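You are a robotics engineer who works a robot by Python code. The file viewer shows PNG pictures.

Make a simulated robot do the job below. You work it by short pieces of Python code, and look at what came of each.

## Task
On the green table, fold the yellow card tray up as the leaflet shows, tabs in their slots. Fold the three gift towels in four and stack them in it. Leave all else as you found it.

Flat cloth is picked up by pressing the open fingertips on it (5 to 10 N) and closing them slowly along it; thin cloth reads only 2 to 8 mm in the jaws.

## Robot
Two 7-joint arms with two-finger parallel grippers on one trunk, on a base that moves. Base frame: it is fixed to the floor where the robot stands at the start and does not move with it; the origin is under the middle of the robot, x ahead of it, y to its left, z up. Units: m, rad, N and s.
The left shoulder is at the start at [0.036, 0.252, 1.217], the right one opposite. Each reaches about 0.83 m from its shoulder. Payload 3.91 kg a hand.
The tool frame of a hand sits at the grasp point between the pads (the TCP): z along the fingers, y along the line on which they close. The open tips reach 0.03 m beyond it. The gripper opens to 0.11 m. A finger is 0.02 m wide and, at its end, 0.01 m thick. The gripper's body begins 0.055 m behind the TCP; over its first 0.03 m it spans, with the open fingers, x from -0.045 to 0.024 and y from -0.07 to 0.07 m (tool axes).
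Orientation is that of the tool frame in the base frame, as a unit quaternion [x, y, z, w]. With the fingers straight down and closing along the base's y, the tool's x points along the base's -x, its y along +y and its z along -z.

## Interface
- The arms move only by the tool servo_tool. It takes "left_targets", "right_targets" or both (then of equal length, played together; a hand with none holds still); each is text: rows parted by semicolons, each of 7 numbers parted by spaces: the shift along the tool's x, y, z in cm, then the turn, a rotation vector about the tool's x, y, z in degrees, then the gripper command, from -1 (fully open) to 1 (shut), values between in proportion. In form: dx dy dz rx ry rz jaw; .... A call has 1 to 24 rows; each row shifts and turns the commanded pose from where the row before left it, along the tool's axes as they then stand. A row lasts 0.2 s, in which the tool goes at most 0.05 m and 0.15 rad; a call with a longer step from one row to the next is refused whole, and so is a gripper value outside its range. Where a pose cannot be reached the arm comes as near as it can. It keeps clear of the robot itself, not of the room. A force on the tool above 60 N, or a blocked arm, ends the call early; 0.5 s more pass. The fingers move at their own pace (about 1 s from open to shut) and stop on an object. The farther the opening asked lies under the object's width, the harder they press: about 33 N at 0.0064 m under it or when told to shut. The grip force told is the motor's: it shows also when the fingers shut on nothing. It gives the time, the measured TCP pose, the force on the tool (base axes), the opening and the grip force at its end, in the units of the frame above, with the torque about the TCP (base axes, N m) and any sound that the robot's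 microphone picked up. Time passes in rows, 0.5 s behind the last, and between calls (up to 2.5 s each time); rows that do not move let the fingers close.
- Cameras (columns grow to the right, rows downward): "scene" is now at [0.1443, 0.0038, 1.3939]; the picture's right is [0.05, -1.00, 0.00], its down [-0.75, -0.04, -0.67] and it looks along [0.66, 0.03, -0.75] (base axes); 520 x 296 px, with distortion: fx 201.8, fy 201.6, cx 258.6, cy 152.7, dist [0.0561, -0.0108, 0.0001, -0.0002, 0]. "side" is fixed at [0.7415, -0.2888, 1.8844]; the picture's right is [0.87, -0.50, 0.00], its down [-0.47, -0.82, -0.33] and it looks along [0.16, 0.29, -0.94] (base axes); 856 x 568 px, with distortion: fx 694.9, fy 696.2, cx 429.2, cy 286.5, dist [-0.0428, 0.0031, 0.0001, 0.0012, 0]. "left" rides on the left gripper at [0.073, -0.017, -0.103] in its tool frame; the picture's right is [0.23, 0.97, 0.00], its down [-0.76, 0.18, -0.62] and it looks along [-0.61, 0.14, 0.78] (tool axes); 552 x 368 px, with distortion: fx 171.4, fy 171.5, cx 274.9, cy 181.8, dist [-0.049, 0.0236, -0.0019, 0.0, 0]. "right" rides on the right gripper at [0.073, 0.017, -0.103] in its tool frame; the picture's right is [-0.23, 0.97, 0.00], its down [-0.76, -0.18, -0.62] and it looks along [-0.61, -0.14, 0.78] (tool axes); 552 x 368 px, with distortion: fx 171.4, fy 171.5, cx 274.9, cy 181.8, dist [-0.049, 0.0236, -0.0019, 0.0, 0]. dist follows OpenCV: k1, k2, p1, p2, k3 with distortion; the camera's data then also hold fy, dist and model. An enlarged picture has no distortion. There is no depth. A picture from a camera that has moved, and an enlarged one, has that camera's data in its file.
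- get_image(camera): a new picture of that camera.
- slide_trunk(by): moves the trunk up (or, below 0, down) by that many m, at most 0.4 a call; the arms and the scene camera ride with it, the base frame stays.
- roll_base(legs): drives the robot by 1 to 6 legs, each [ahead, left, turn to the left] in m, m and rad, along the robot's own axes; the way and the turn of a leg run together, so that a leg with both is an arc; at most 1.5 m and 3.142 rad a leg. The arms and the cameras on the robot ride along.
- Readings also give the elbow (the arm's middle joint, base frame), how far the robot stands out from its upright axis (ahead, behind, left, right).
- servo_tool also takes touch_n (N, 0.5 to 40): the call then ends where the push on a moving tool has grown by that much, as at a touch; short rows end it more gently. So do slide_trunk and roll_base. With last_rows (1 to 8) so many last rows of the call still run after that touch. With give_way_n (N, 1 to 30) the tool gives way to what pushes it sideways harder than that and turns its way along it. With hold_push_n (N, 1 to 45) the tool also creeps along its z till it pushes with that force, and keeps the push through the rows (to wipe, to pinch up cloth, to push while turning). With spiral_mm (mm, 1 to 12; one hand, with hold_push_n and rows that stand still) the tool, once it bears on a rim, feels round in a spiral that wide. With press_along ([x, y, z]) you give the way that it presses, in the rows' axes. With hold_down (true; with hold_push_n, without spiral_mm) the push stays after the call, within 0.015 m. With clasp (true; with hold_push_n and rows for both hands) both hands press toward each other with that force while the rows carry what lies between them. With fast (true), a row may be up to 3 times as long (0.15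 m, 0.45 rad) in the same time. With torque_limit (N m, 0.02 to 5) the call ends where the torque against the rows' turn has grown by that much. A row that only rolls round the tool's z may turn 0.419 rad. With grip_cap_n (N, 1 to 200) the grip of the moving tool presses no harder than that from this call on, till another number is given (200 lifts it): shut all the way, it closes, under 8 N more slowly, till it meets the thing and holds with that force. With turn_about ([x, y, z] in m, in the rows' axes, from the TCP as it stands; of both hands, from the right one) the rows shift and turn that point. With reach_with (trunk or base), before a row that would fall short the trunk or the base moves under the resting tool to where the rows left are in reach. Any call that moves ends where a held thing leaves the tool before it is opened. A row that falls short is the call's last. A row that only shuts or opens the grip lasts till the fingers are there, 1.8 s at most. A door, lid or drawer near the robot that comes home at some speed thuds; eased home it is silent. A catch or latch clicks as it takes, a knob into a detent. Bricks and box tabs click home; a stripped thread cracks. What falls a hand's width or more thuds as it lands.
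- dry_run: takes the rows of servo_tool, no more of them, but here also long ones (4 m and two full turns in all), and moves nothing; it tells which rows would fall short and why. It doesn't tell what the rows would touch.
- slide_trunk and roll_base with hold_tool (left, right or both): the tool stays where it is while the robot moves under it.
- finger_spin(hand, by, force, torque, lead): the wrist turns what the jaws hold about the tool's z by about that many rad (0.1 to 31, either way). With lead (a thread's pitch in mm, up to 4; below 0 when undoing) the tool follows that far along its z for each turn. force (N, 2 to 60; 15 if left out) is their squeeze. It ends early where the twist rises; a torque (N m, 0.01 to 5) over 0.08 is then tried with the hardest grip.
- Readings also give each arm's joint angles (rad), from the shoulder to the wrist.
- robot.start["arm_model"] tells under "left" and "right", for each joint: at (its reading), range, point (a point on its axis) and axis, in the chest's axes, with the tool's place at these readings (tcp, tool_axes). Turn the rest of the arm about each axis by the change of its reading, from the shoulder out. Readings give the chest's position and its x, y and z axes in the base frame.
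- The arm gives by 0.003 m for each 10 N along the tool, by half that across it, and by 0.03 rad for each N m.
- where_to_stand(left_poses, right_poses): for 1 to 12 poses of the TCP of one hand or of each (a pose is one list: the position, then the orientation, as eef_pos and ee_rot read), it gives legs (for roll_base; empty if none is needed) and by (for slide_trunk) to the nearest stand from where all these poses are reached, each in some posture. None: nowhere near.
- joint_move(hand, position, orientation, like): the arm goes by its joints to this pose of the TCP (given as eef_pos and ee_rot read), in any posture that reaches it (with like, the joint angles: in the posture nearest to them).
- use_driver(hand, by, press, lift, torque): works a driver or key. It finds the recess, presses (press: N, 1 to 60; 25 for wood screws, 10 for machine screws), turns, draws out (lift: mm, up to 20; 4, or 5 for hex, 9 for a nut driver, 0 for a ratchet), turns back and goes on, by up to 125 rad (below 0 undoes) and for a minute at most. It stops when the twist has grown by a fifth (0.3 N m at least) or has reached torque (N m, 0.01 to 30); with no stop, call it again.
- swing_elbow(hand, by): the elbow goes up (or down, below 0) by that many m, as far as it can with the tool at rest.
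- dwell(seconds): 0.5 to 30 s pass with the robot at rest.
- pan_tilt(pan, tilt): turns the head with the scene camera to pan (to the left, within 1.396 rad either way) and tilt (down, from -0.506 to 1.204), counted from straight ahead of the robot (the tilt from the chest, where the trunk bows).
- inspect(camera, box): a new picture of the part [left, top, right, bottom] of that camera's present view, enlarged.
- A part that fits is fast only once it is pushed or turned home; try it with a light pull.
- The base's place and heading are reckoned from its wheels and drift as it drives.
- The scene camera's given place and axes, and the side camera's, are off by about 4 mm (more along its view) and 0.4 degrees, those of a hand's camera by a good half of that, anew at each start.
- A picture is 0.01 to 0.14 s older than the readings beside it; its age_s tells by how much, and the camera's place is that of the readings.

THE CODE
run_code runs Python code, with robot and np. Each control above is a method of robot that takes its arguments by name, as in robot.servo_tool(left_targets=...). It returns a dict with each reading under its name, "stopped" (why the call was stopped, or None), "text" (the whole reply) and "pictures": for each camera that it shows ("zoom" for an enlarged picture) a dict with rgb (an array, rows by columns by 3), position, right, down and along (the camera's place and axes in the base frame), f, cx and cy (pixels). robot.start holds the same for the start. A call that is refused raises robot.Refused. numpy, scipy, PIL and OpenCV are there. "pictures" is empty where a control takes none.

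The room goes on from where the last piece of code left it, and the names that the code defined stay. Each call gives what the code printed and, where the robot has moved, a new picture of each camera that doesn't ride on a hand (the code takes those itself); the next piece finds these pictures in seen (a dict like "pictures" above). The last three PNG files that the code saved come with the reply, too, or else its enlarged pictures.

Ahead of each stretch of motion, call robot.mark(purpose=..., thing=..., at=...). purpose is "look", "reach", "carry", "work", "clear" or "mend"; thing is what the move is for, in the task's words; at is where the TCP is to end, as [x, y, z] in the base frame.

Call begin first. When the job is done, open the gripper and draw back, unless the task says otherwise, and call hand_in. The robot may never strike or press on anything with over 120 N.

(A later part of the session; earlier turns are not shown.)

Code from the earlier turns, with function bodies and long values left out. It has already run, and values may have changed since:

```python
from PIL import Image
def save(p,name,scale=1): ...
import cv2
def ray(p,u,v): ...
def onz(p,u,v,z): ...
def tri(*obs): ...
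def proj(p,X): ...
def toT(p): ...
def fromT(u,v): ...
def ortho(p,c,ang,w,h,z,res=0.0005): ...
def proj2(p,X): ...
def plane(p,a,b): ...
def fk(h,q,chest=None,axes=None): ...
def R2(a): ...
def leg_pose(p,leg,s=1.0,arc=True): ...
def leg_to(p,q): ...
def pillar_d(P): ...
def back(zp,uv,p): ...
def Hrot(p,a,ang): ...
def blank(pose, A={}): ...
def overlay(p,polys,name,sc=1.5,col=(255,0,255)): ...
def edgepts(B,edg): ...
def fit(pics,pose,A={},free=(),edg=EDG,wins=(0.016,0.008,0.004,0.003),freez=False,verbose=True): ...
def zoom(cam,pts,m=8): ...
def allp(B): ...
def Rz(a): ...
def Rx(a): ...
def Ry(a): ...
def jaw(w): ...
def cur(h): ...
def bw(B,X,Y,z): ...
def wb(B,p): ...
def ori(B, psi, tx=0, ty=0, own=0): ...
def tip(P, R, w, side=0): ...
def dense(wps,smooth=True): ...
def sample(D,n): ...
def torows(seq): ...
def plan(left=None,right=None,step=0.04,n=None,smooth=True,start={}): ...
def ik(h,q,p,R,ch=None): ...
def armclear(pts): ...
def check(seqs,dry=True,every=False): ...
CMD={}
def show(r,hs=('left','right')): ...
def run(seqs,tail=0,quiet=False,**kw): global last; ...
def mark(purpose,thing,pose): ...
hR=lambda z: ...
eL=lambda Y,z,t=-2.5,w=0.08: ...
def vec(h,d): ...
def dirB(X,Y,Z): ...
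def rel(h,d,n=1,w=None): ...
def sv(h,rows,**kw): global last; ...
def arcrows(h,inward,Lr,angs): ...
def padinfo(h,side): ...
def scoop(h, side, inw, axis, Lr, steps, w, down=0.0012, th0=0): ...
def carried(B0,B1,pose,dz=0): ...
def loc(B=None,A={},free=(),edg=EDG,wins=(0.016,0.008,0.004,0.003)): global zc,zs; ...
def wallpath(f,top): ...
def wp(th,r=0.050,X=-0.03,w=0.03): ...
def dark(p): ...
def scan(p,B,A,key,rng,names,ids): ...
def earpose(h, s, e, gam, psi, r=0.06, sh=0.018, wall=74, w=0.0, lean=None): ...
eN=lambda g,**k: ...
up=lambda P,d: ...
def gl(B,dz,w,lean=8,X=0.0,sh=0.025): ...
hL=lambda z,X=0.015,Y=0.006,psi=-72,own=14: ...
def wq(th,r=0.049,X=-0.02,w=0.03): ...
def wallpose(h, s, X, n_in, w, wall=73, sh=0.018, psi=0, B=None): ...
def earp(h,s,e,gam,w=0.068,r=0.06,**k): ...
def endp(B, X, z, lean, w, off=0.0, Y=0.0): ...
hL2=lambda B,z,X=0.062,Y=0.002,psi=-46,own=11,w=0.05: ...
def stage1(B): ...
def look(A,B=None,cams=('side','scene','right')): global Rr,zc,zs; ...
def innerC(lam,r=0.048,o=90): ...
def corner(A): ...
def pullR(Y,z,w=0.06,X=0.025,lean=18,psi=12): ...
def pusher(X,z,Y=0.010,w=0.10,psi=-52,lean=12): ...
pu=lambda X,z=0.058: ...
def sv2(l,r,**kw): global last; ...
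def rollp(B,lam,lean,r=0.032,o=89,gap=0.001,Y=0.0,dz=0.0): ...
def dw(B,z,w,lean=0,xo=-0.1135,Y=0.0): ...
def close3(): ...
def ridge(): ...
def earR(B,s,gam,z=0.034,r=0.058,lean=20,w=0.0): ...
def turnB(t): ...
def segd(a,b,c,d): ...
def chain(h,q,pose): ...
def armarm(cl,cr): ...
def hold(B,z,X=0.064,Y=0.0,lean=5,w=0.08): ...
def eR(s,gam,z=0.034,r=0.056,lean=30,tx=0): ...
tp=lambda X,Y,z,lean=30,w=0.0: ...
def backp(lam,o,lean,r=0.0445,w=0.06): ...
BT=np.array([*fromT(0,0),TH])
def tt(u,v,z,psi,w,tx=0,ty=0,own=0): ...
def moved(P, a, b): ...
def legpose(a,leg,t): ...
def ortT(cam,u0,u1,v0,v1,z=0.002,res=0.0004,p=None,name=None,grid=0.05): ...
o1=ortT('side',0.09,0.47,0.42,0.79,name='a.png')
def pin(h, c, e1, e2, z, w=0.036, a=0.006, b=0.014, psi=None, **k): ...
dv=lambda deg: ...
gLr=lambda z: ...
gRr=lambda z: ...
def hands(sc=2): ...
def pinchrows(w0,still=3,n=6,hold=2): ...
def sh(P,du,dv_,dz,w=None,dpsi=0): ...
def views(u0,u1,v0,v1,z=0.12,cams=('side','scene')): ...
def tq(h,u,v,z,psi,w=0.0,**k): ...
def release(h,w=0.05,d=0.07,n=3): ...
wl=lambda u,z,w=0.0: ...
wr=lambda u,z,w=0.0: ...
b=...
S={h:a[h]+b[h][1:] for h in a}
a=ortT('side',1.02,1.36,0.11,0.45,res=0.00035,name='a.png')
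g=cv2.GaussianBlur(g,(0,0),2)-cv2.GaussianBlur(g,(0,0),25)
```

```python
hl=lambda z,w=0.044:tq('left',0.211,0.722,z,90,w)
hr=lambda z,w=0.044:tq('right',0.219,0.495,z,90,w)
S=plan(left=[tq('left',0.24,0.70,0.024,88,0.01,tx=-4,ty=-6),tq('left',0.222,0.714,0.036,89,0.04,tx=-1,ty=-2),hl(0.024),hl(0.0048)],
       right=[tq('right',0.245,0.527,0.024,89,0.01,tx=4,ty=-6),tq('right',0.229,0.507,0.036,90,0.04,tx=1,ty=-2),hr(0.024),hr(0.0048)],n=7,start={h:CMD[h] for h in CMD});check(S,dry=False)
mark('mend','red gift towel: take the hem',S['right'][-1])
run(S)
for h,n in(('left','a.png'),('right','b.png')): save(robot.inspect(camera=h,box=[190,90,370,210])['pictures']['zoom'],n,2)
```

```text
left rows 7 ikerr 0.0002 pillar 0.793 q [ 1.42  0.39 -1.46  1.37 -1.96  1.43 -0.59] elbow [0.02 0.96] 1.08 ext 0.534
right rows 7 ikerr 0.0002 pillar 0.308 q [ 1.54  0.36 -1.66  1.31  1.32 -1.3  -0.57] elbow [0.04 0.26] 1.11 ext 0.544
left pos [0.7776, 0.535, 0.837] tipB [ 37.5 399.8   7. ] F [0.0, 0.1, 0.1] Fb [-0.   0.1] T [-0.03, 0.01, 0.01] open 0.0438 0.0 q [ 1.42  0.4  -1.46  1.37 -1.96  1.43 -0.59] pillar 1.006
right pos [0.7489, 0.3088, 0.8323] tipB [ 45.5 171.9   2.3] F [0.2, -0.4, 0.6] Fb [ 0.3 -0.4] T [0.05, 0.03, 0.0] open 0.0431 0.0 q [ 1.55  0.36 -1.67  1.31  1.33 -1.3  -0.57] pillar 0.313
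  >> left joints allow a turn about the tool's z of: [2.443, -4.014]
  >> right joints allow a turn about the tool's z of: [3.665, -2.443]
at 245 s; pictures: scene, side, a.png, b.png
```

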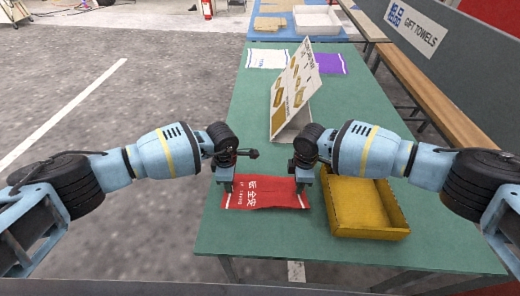

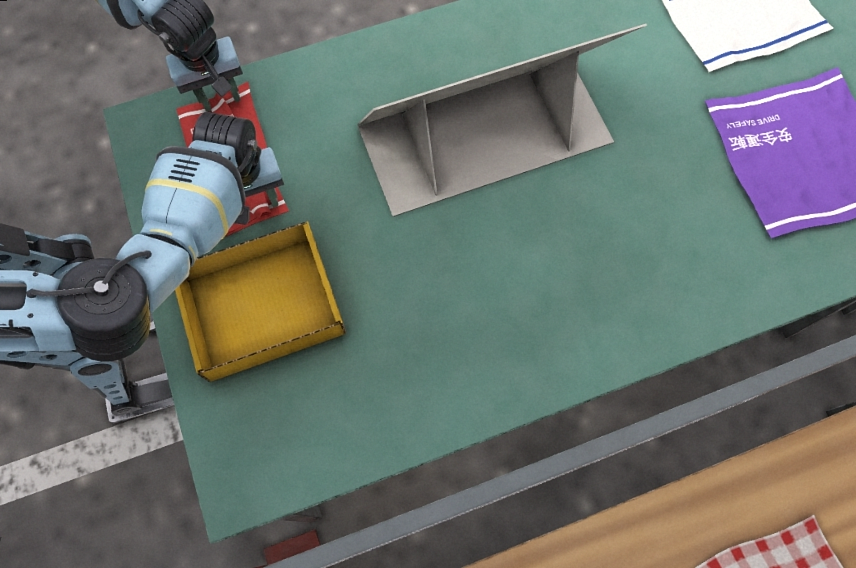

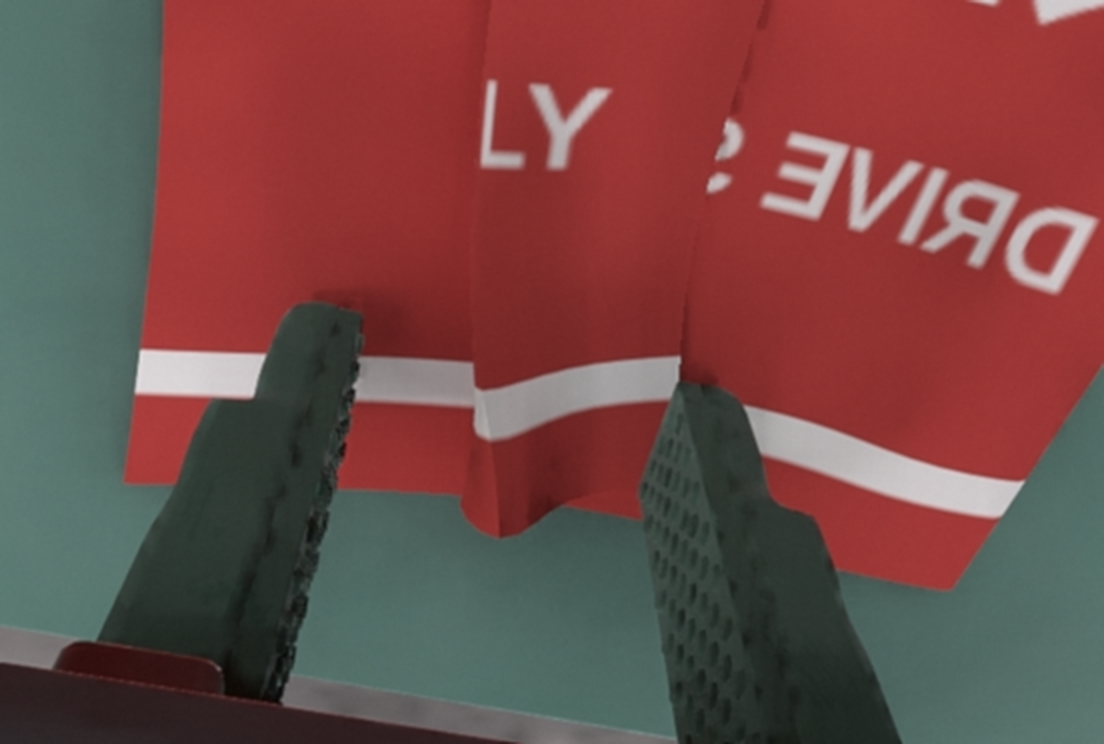

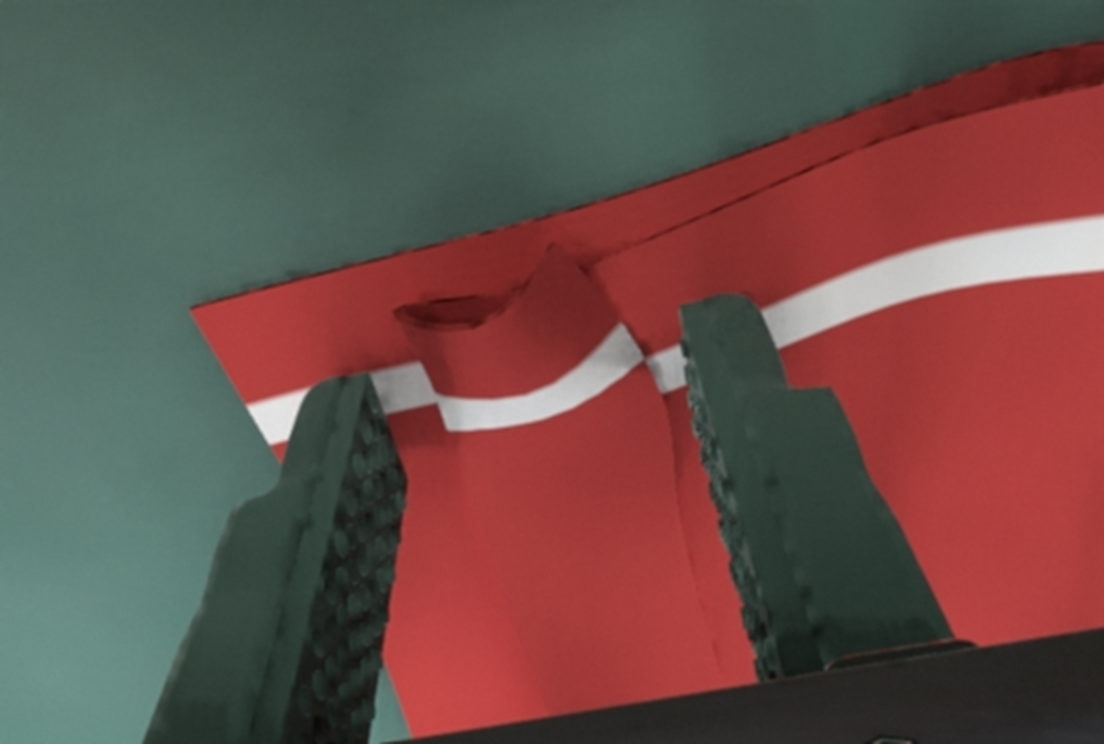

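```python
S={h:[CMD[h]]+[(CMD[h][0]-[0,0,0.0006],CMD[h][1],w) for w in(0.037,0.03,0.023,0.016,0.008,0.0,0.0)] for h in('left','right')}
mark('mend','red gift towel: take the hem',S['right'][-1])
run(S)
for h,n in(('left','a.png'),('right','b.png')): save(robot.inspect(camera=h,box=[190,90,370,210])['pictures']['zoom'],n,2)
```

```text
left pos [0.7775, 0.5352, 0.8361] tipB [ 37.4 400.    6.1] F [0.1, 0.0, 0.1] Fb [0.1 0. ] T [-0.01, 0.02, 0.01] open 0.0072 0.1 q [ 1.42  0.4  -1.46  1.37 -1.96  1.42 -0.59] pillar 1.006
right pos [0.7492, 0.3088, 0.8328] tipB [ 45.9 172.1   2.8] F [-0.1, -0.1, 0.4] Fb [-0.1 -0.1] T [0.02, -0.01, 0.01] open 0.0116 0.0 q [ 1.55  0.37 -1.67  1.32  1.33 -1.29 -0.57] pillar 0.312
  >> left_mean force: [0.07, 0.11, 0.04]
  >> right_mean force: [0.02, -0.02, 1.62]
  >> left joints allow a turn about the tool's z of: [2.443, -4.014]
  >> right joints allow a turn about the tool's z of: [3.665, -2.443]
  >> stopped in row 5 (right hand): the held thing left the tool; the commanded pose is now the measured one
at 252 s; pictures: scene, side, a.png, b.png
```

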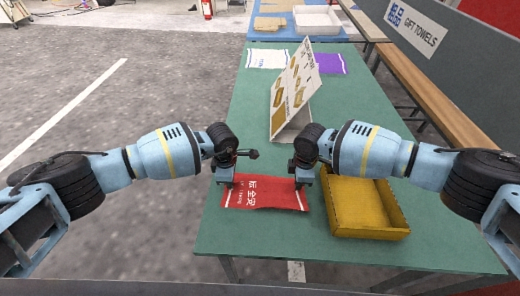

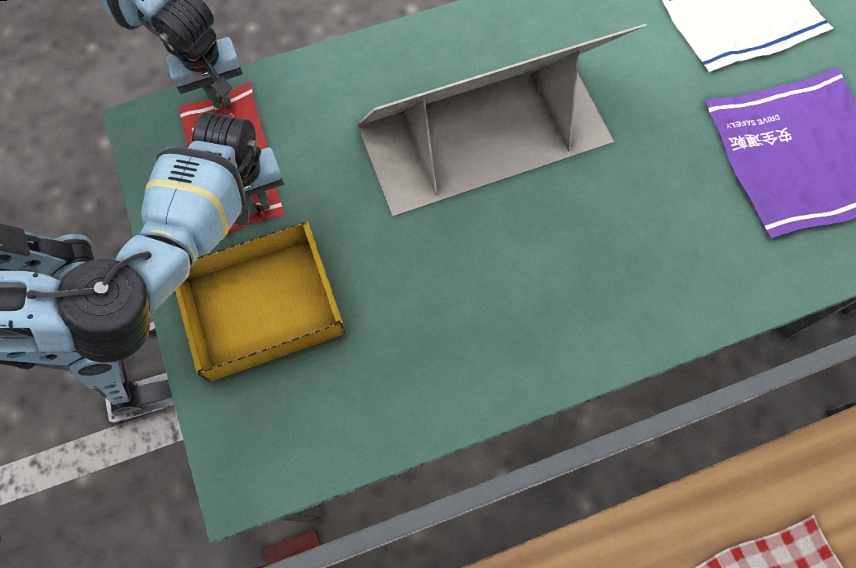

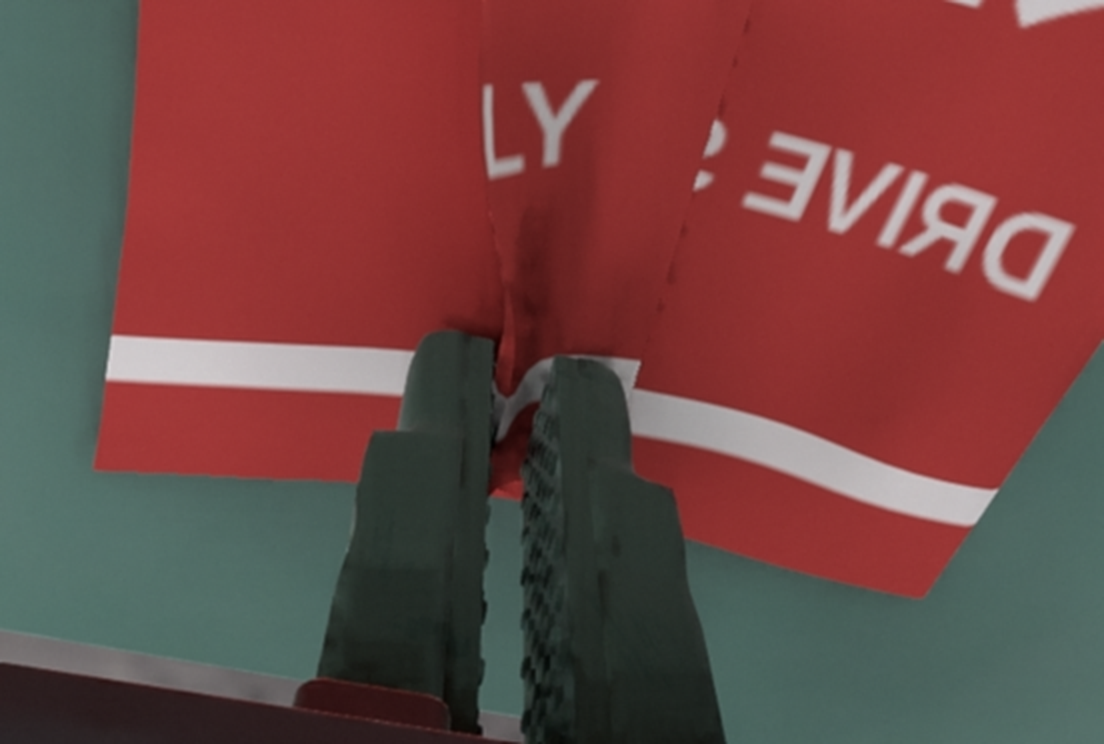

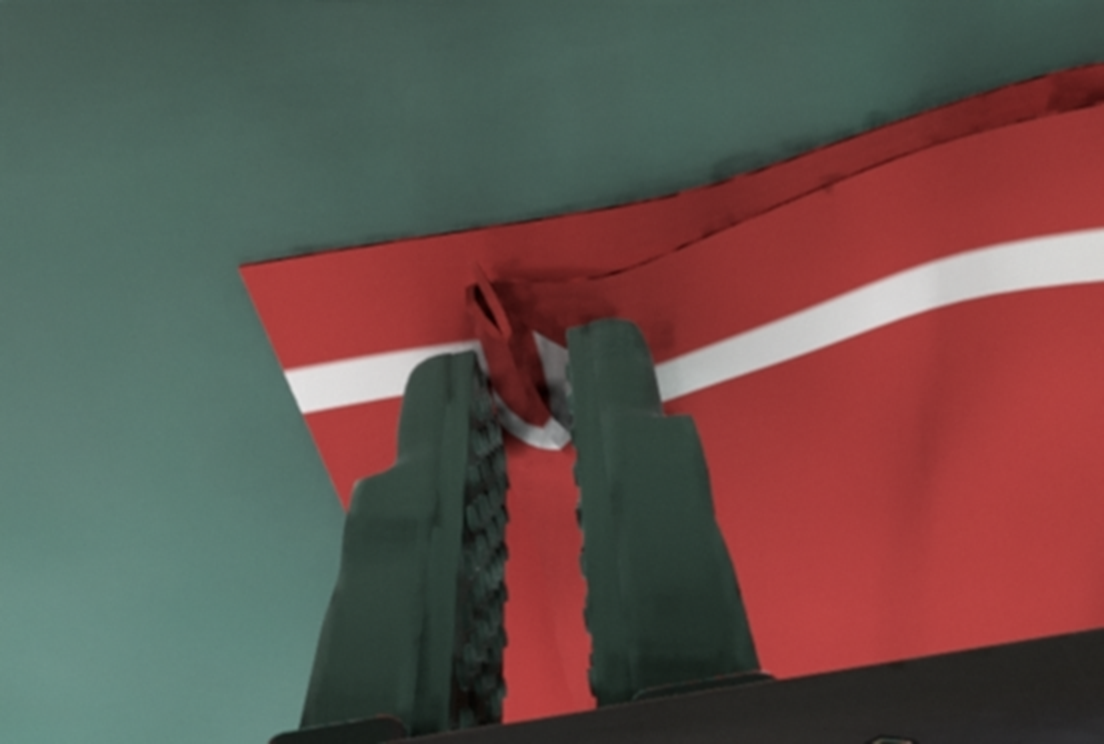

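```python
mark('mend','red gift towel: take the hem',cur('right'))
r=sv2(rel('left',[0,0,0],1,w=0.0),rel('right',[0,0,0],1,w=0.0))
for h,n in(('left','a.png'),('right','b.png')): save(robot.inspect(camera=h,box=[190,90,370,210])['pictures']['zoom'],n,2)
_=ortT('scene',0.10,0.30,0.45,0.78,z=0.004,name='c.png',grid=0.02,res=0.00035)
```

```text
left pos [0.7774, 0.5353, 0.8362] tipB [ 37.3 400.    6.2] F [0.3, 0.2, -0.2] Fb [0.3 0.2] T [-0.04, 0.04, 0.01] open 0.0026 26.0 q [ 1.42  0.4  -1.46  1.37 -1.96  1.42 -0.59] pillar 1.006
right pos [0.7489, 0.3091, 0.8337] tipB [ 45.5 172.4   3.7] F [0.2, 0.6, 2.6] Fb [0.1 0.6] T [0.02, -0.02, 0.01] open 0.0028 5.0 q [ 1.55  0.37 -1.67  1.32  1.33 -1.29 -0.57] pillar 0.312
  >> left_mean force: [0.25, 0.15, -0.19]
  >> right_mean force: [0.23, 0.62, 2.34]
  >> left joints allow a turn about the tool's z of: [2.443, -4.014]
  >> right joints allow a turn about the tool's z of: [3.665, -2.443]
at 257 s; pictures: scene, side, a.png, b.png, c.png
```

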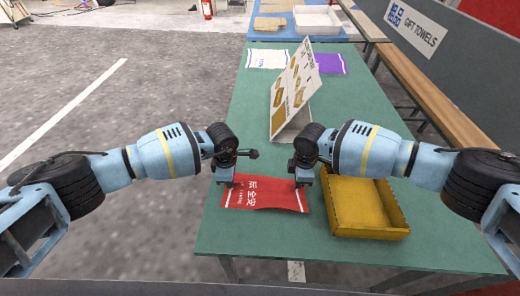

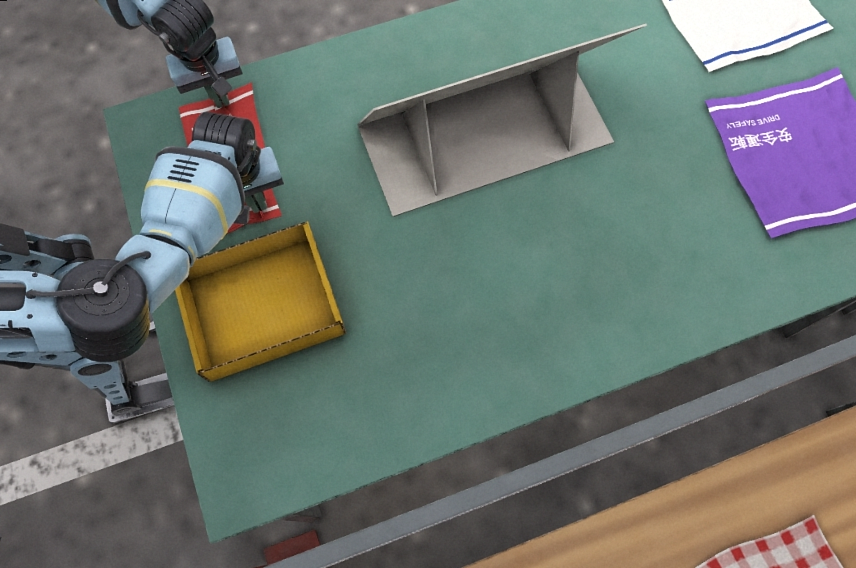

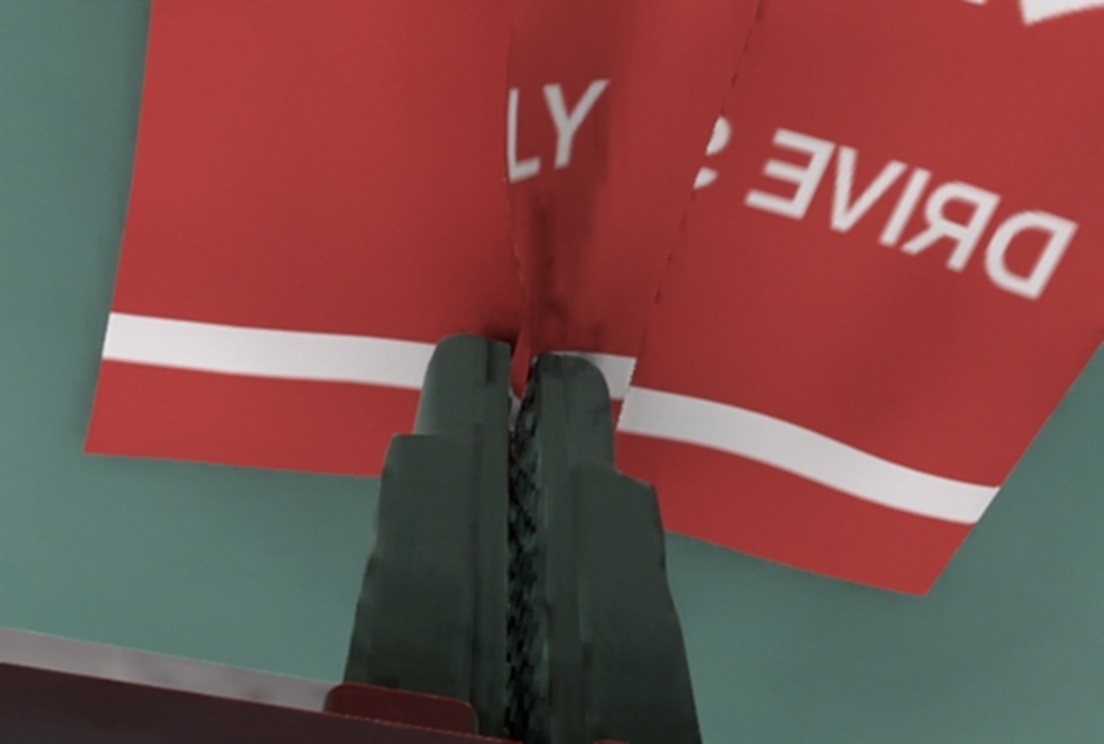

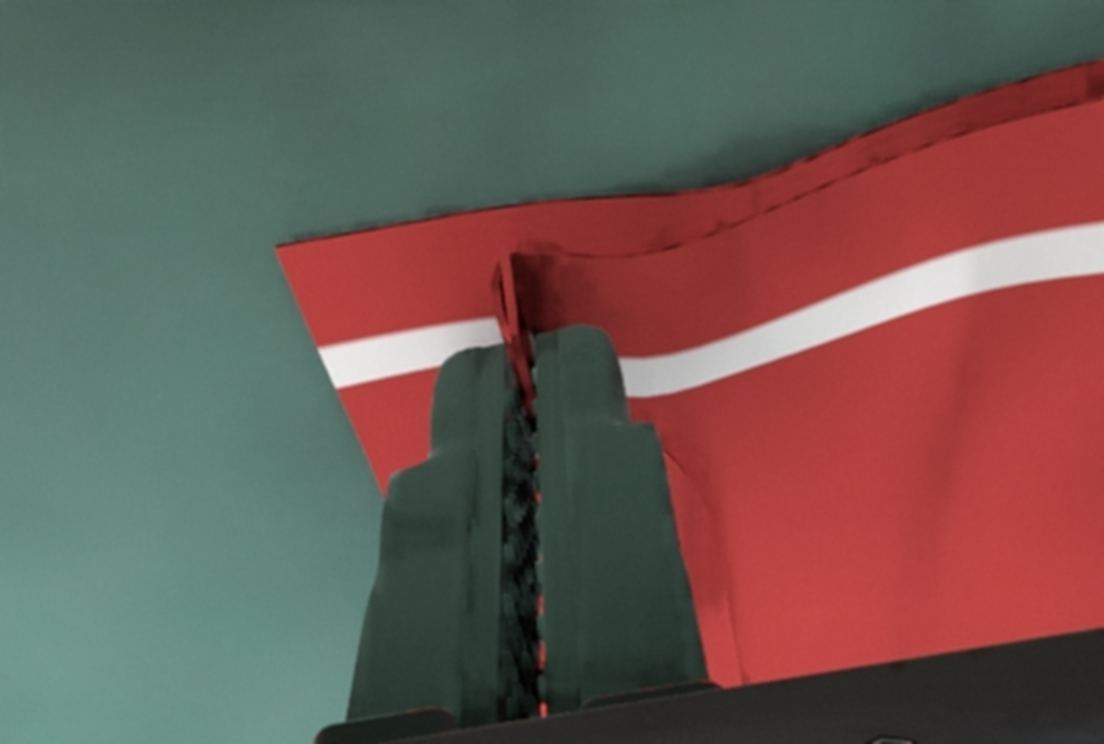

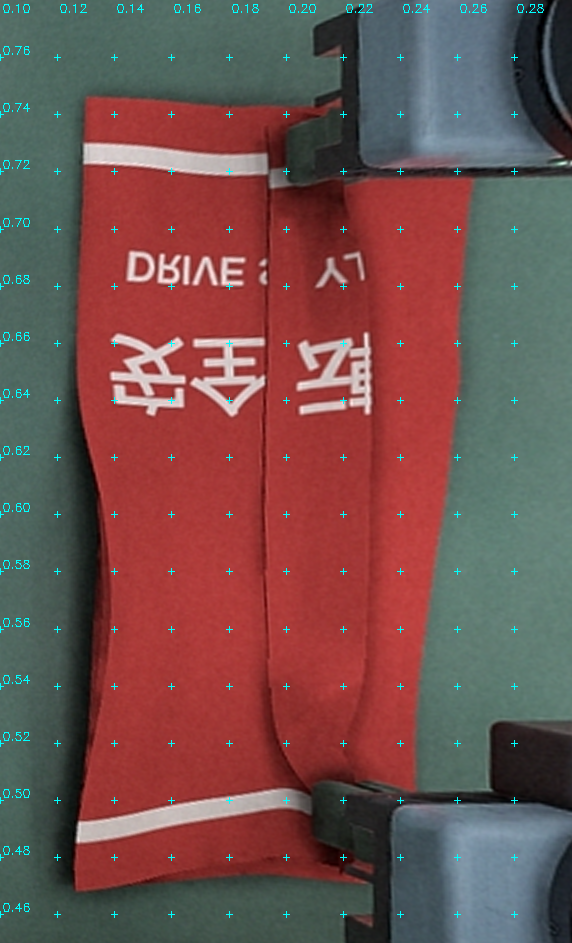

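```python
L0,R0=cur('left'),cur('right')
path=[(-0.004,0.012),(-0.02,0.035),(-0.04,0.055)]
S=plan(left=[sh(L0,a,0,b) for a,b in path],right=[sh(R0,a,0,b) for a,b in path],start={'right':sh(R0,0,0,-0.001)},step=0.016)
mark('mend','red gift towel: open it out again',S['right'][-1])
run(S)
views(0.08,0.30,0.45,0.77,z=0.06,cams=('scene','left','right'))
```

```text
left pos [0.7377, 0.5416, 0.8914] tipB [ -2.9 399.9  61.4] F [-0.3, 0.0, -0.4] Fb [-0.3 -0. ] T [-0.01, -0.03, 0.02] open 0.0026 26.9 q [ 1.46  0.49 -1.43  1.65 -1.93  1.54 -0.44] pillar 1.036
right pos [0.709, 0.3154, 0.8891] tipB [  5.1 172.2  59.1] F [0.1, 0.0, 0.2] Fb [0.1 0. ] T [0.0, 0.02, 0.01] open 0.0028 5.2 q [ 1.61  0.47 -1.64  1.6   1.34 -1.4  -0.41] pillar 0.278
  >> left joints allow a turn about the tool's z of: [2.618, -3.665]
  >> right joints allow a turn about the tool's z of: [3.491, -2.618]
at 259 s; pictures: scene, side, a.png, b.png, c.png
```

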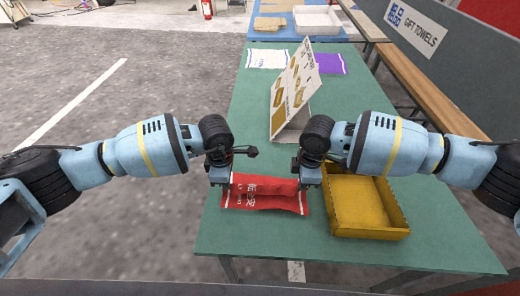

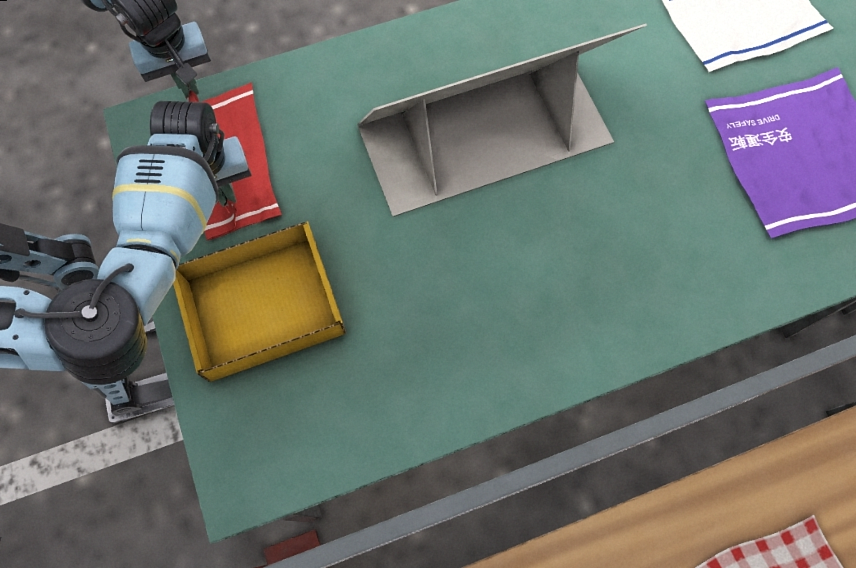

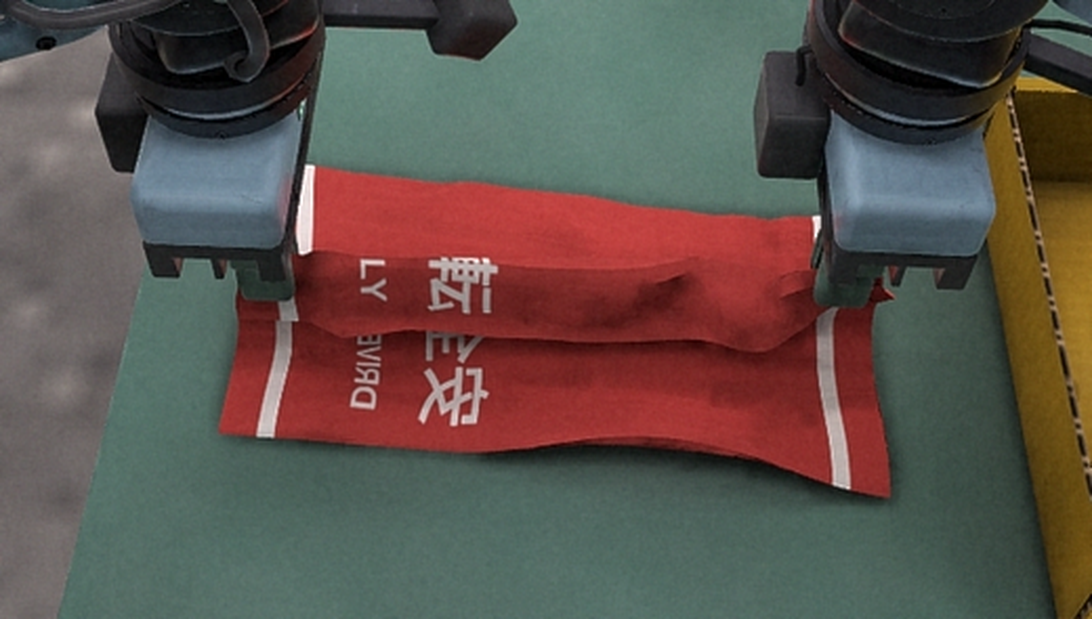

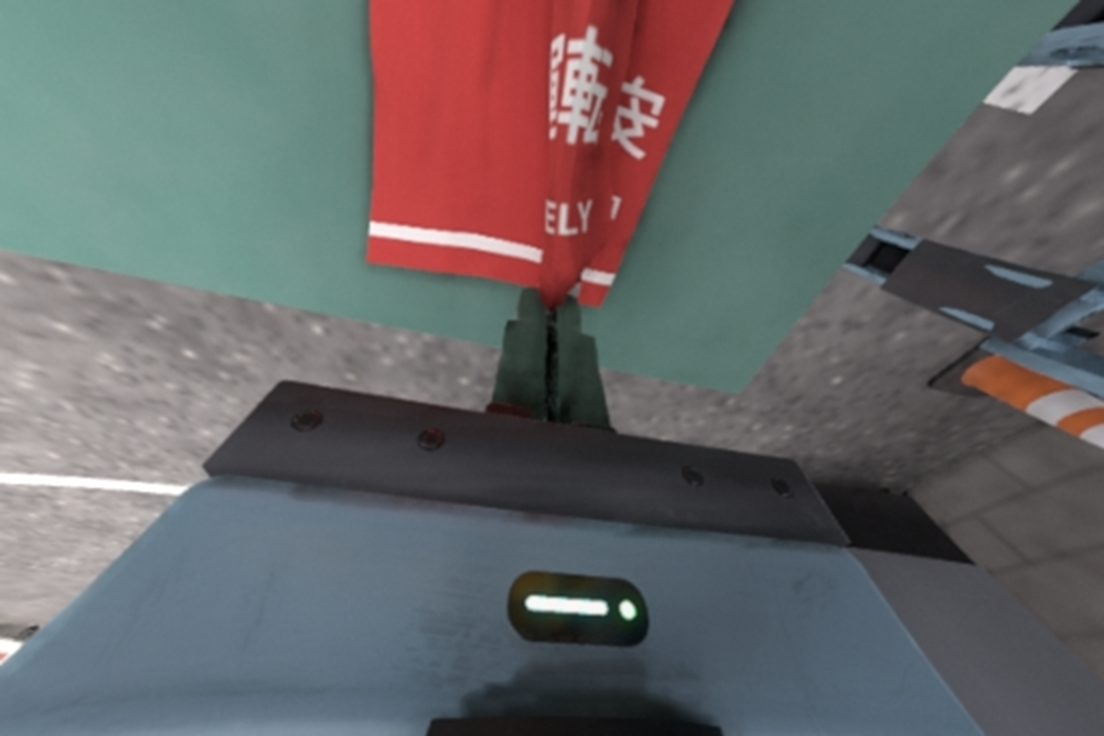

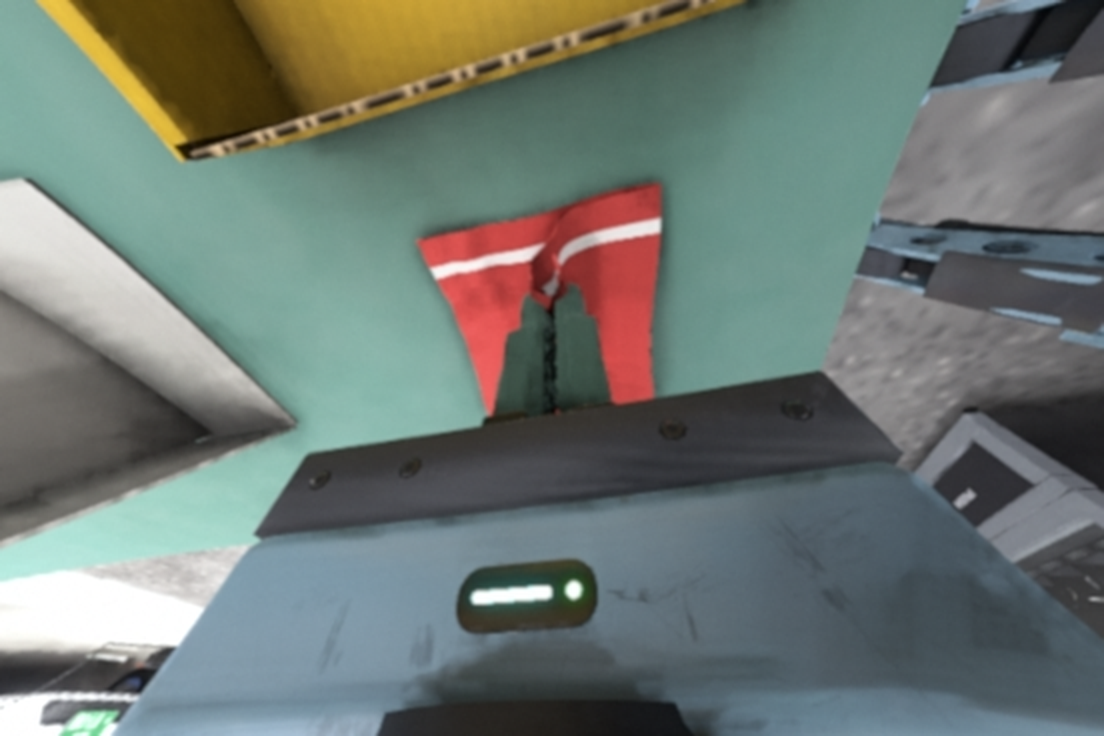

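```python
Lw=[tq('left',0.125,0.724,0.082,90),tq('left',0.07,0.726,0.064,90,ty=5),tq('left',0.026,0.727,0.024,90,ty=10)]
Rw=[tq('right',0.12,0.492,0.09,90),tq('right',0.06,0.488,0.072,90,ty=5),tq('right',0.012,0.486,0.026,90,ty=10)]
S=plan(left=Lw,right=Rw,step=0.022);check(S,dry=False)
mark('mend','red gift towel: open it out again',S['right'][-1])
run(S)
_=ortT('scene',-0.03,0.30,0.44,0.78,name='a.png',grid=0.02,res=0.00035)
_=ortT('side',-0.03,0.30,0.44,0.78,name='b.png',grid=0.02,res=0.00035)
```

```text
left rows 9 ikerr 0.0000 pillar 0.778 q [ 1.32  0.61 -1.49  1.99 -1.91  1.57 -0.2 ] elbow [-0.02  1.02] 1.07 ext 0.399
right rows 9 ikerr 0.0000 pillar 0.236 q [ 1.49  0.6  -1.72  2.03  1.3  -1.41 -0.1 ] elbow [0.   0.19] 1.11 ext 0.388
left pos [0.6015, 0.5683, 0.8558] tipB [-146.9  404.3   26.3] F [-0.3, -0.6, -0.1] Fb [-0.2 -0.6] T [-0.06, -0.04, 0.01] open 0.0026 26.7 q [ 1.31  0.61 -1.48  1.99 -1.91  1.57 -0.2 ] pillar 1.071
right pos [0.5497, 0.3321, 0.8524] tipB [-160.1  162.9   22.9] F [0.3, 0.9, 0.4] Fb [0.2 0.9] T [0.03, -0.01, -0.01] open 0.0028 4.7 q [ 1.5   0.6  -1.73  2.03  1.31 -1.4  -0.11] pillar 0.237
  >> left joints allow a turn about the tool's z of: [2.793, -3.316]
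  >> right joints allow a turn about the tool's z of: [3.316, -2.967]
at 262 s; pictures: scene, side, a.png, b.png
```

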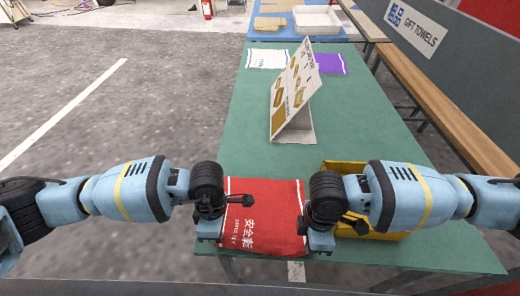

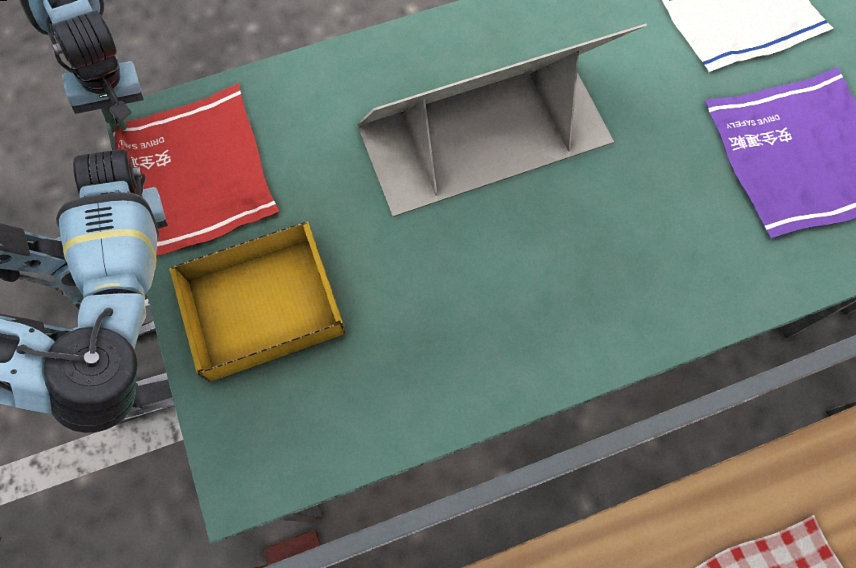

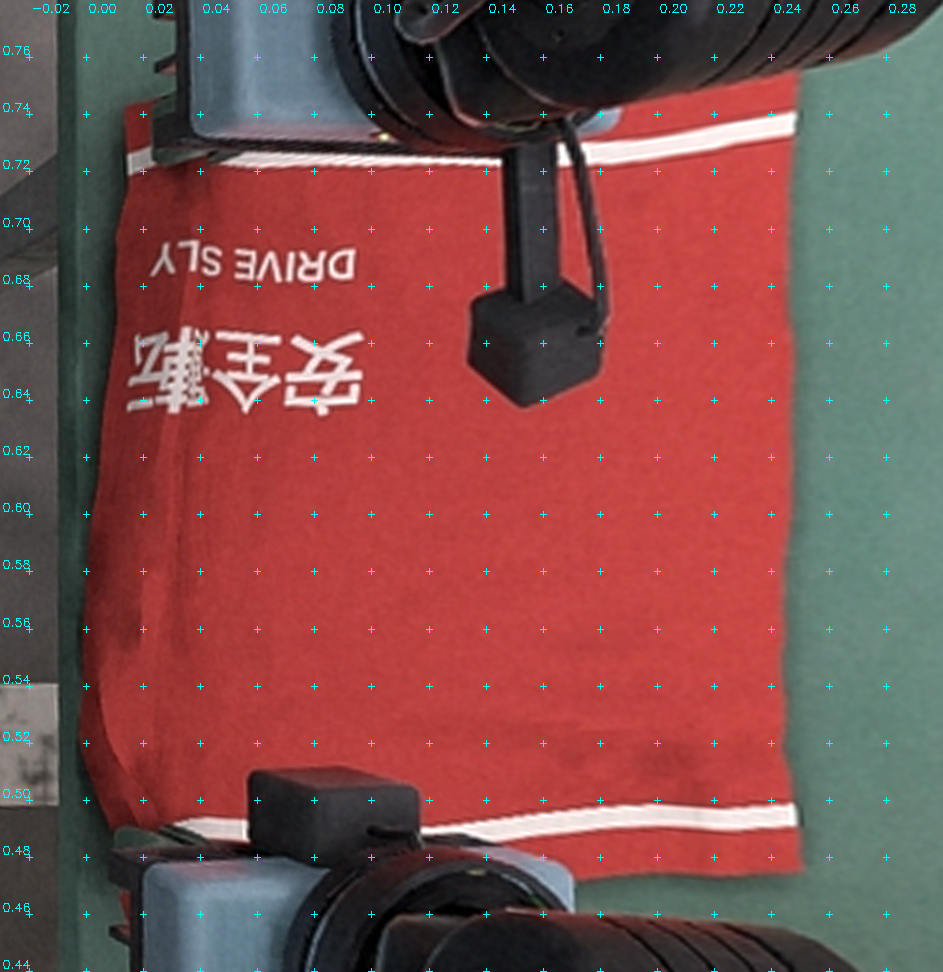

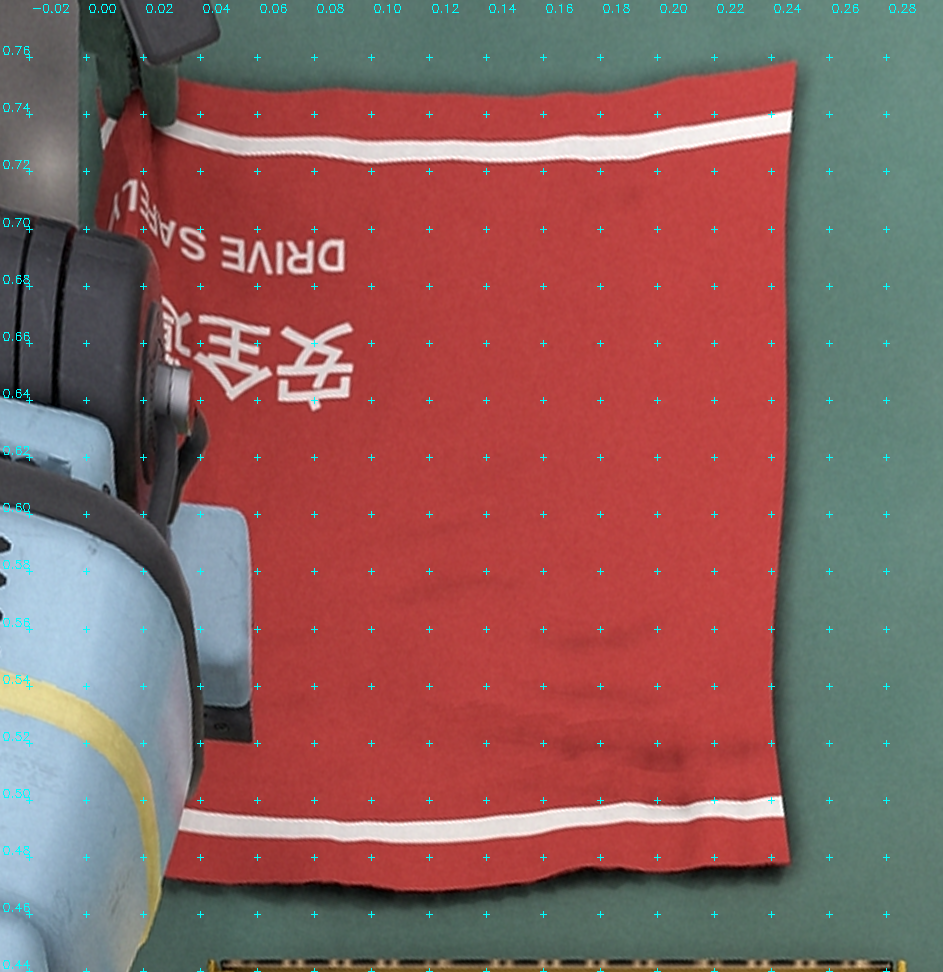

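```python
ml=lambda z:tq('left',0.107,0.727,z,90,0.058)
mr=lambda z:tq('right',0.107,0.488,z,90,0.058)
pre={h:[CMD[h],sh(CMD[h],-0.004,0,0.002,0.03),sh(CMD[h],-0.006,0,0.008,0.05)] for h in CMD}
S=plan(left=[tq('left',0.04,0.727,0.05,90,0.058,ty=6),tq('left',0.09,0.727,0.036,90,0.058),ml(0.009)],right=[tq('right',0.03,0.487,0.052,90,0.058,ty=6),tq('right',0.088,0.488,0.036,90,0.058),mr(0.009)],start={h:pre[h][-1] for h in pre},step=0.024)
S={h:pre[h]+S[h][1:] for h in S};check(S,dry=False)
mark('reach','red gift towel: middle line',S['right'][-1])
run(S)
_=ortT('scene',-0.05,0.28,0.44,0.78,name='a.png',grid=0.02,res=0.00035)
_=ortT('side',-0.05,0.28,0.44,0.78,name='b.png',grid=0.02,res=0.00035)
save(robot.get_image(camera='right')['pictures']['right'],'c.png',2)
```

```text
left rows 8 ikerr 0.0001 pillar 0.777 q [ 1.34  0.56 -1.49  1.82 -2.05  1.48 -0.31] elbow [-0.01  1.01] 1.07 ext 0.440
right rows 8 ikerr 0.0001 pillar 0.234 q [ 1.52  0.54 -1.73  1.81  1.19 -1.33 -0.23] elbow [0.01 0.21] 1.11 ext 0.442
left pos [0.6762, 0.5562, 0.8412] tipB [-66.1 404.4  11.2] F [-0.1, 0.1, 0.1] Fb [-0.1  0.1] T [-0.01, -0.01, 0.01] open 0.0577 0.0 q [ 1.34  0.56 -1.48  1.82 -2.04  1.49 -0.31] pillar 1.058
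right pos [0.639, 0.32, 0.8359] tipB [-64.8 165.3   5.9] F [0.1, -0.2, 0.2] Fb [ 0.1 -0.2] T [0.02, 0.02, 0.02] open 0.0575 0.1 q [ 1.52  0.54 -1.73  1.81  1.2  -1.33 -0.23] pillar 0.256
  >> left joints allow a turn about the tool's z of: [2.793, -3.84]
  >> right joints allow a turn about the tool's z of: [3.84, -2.793]
at 264 s; pictures: scene, side, a.png, b.png, c.png
```

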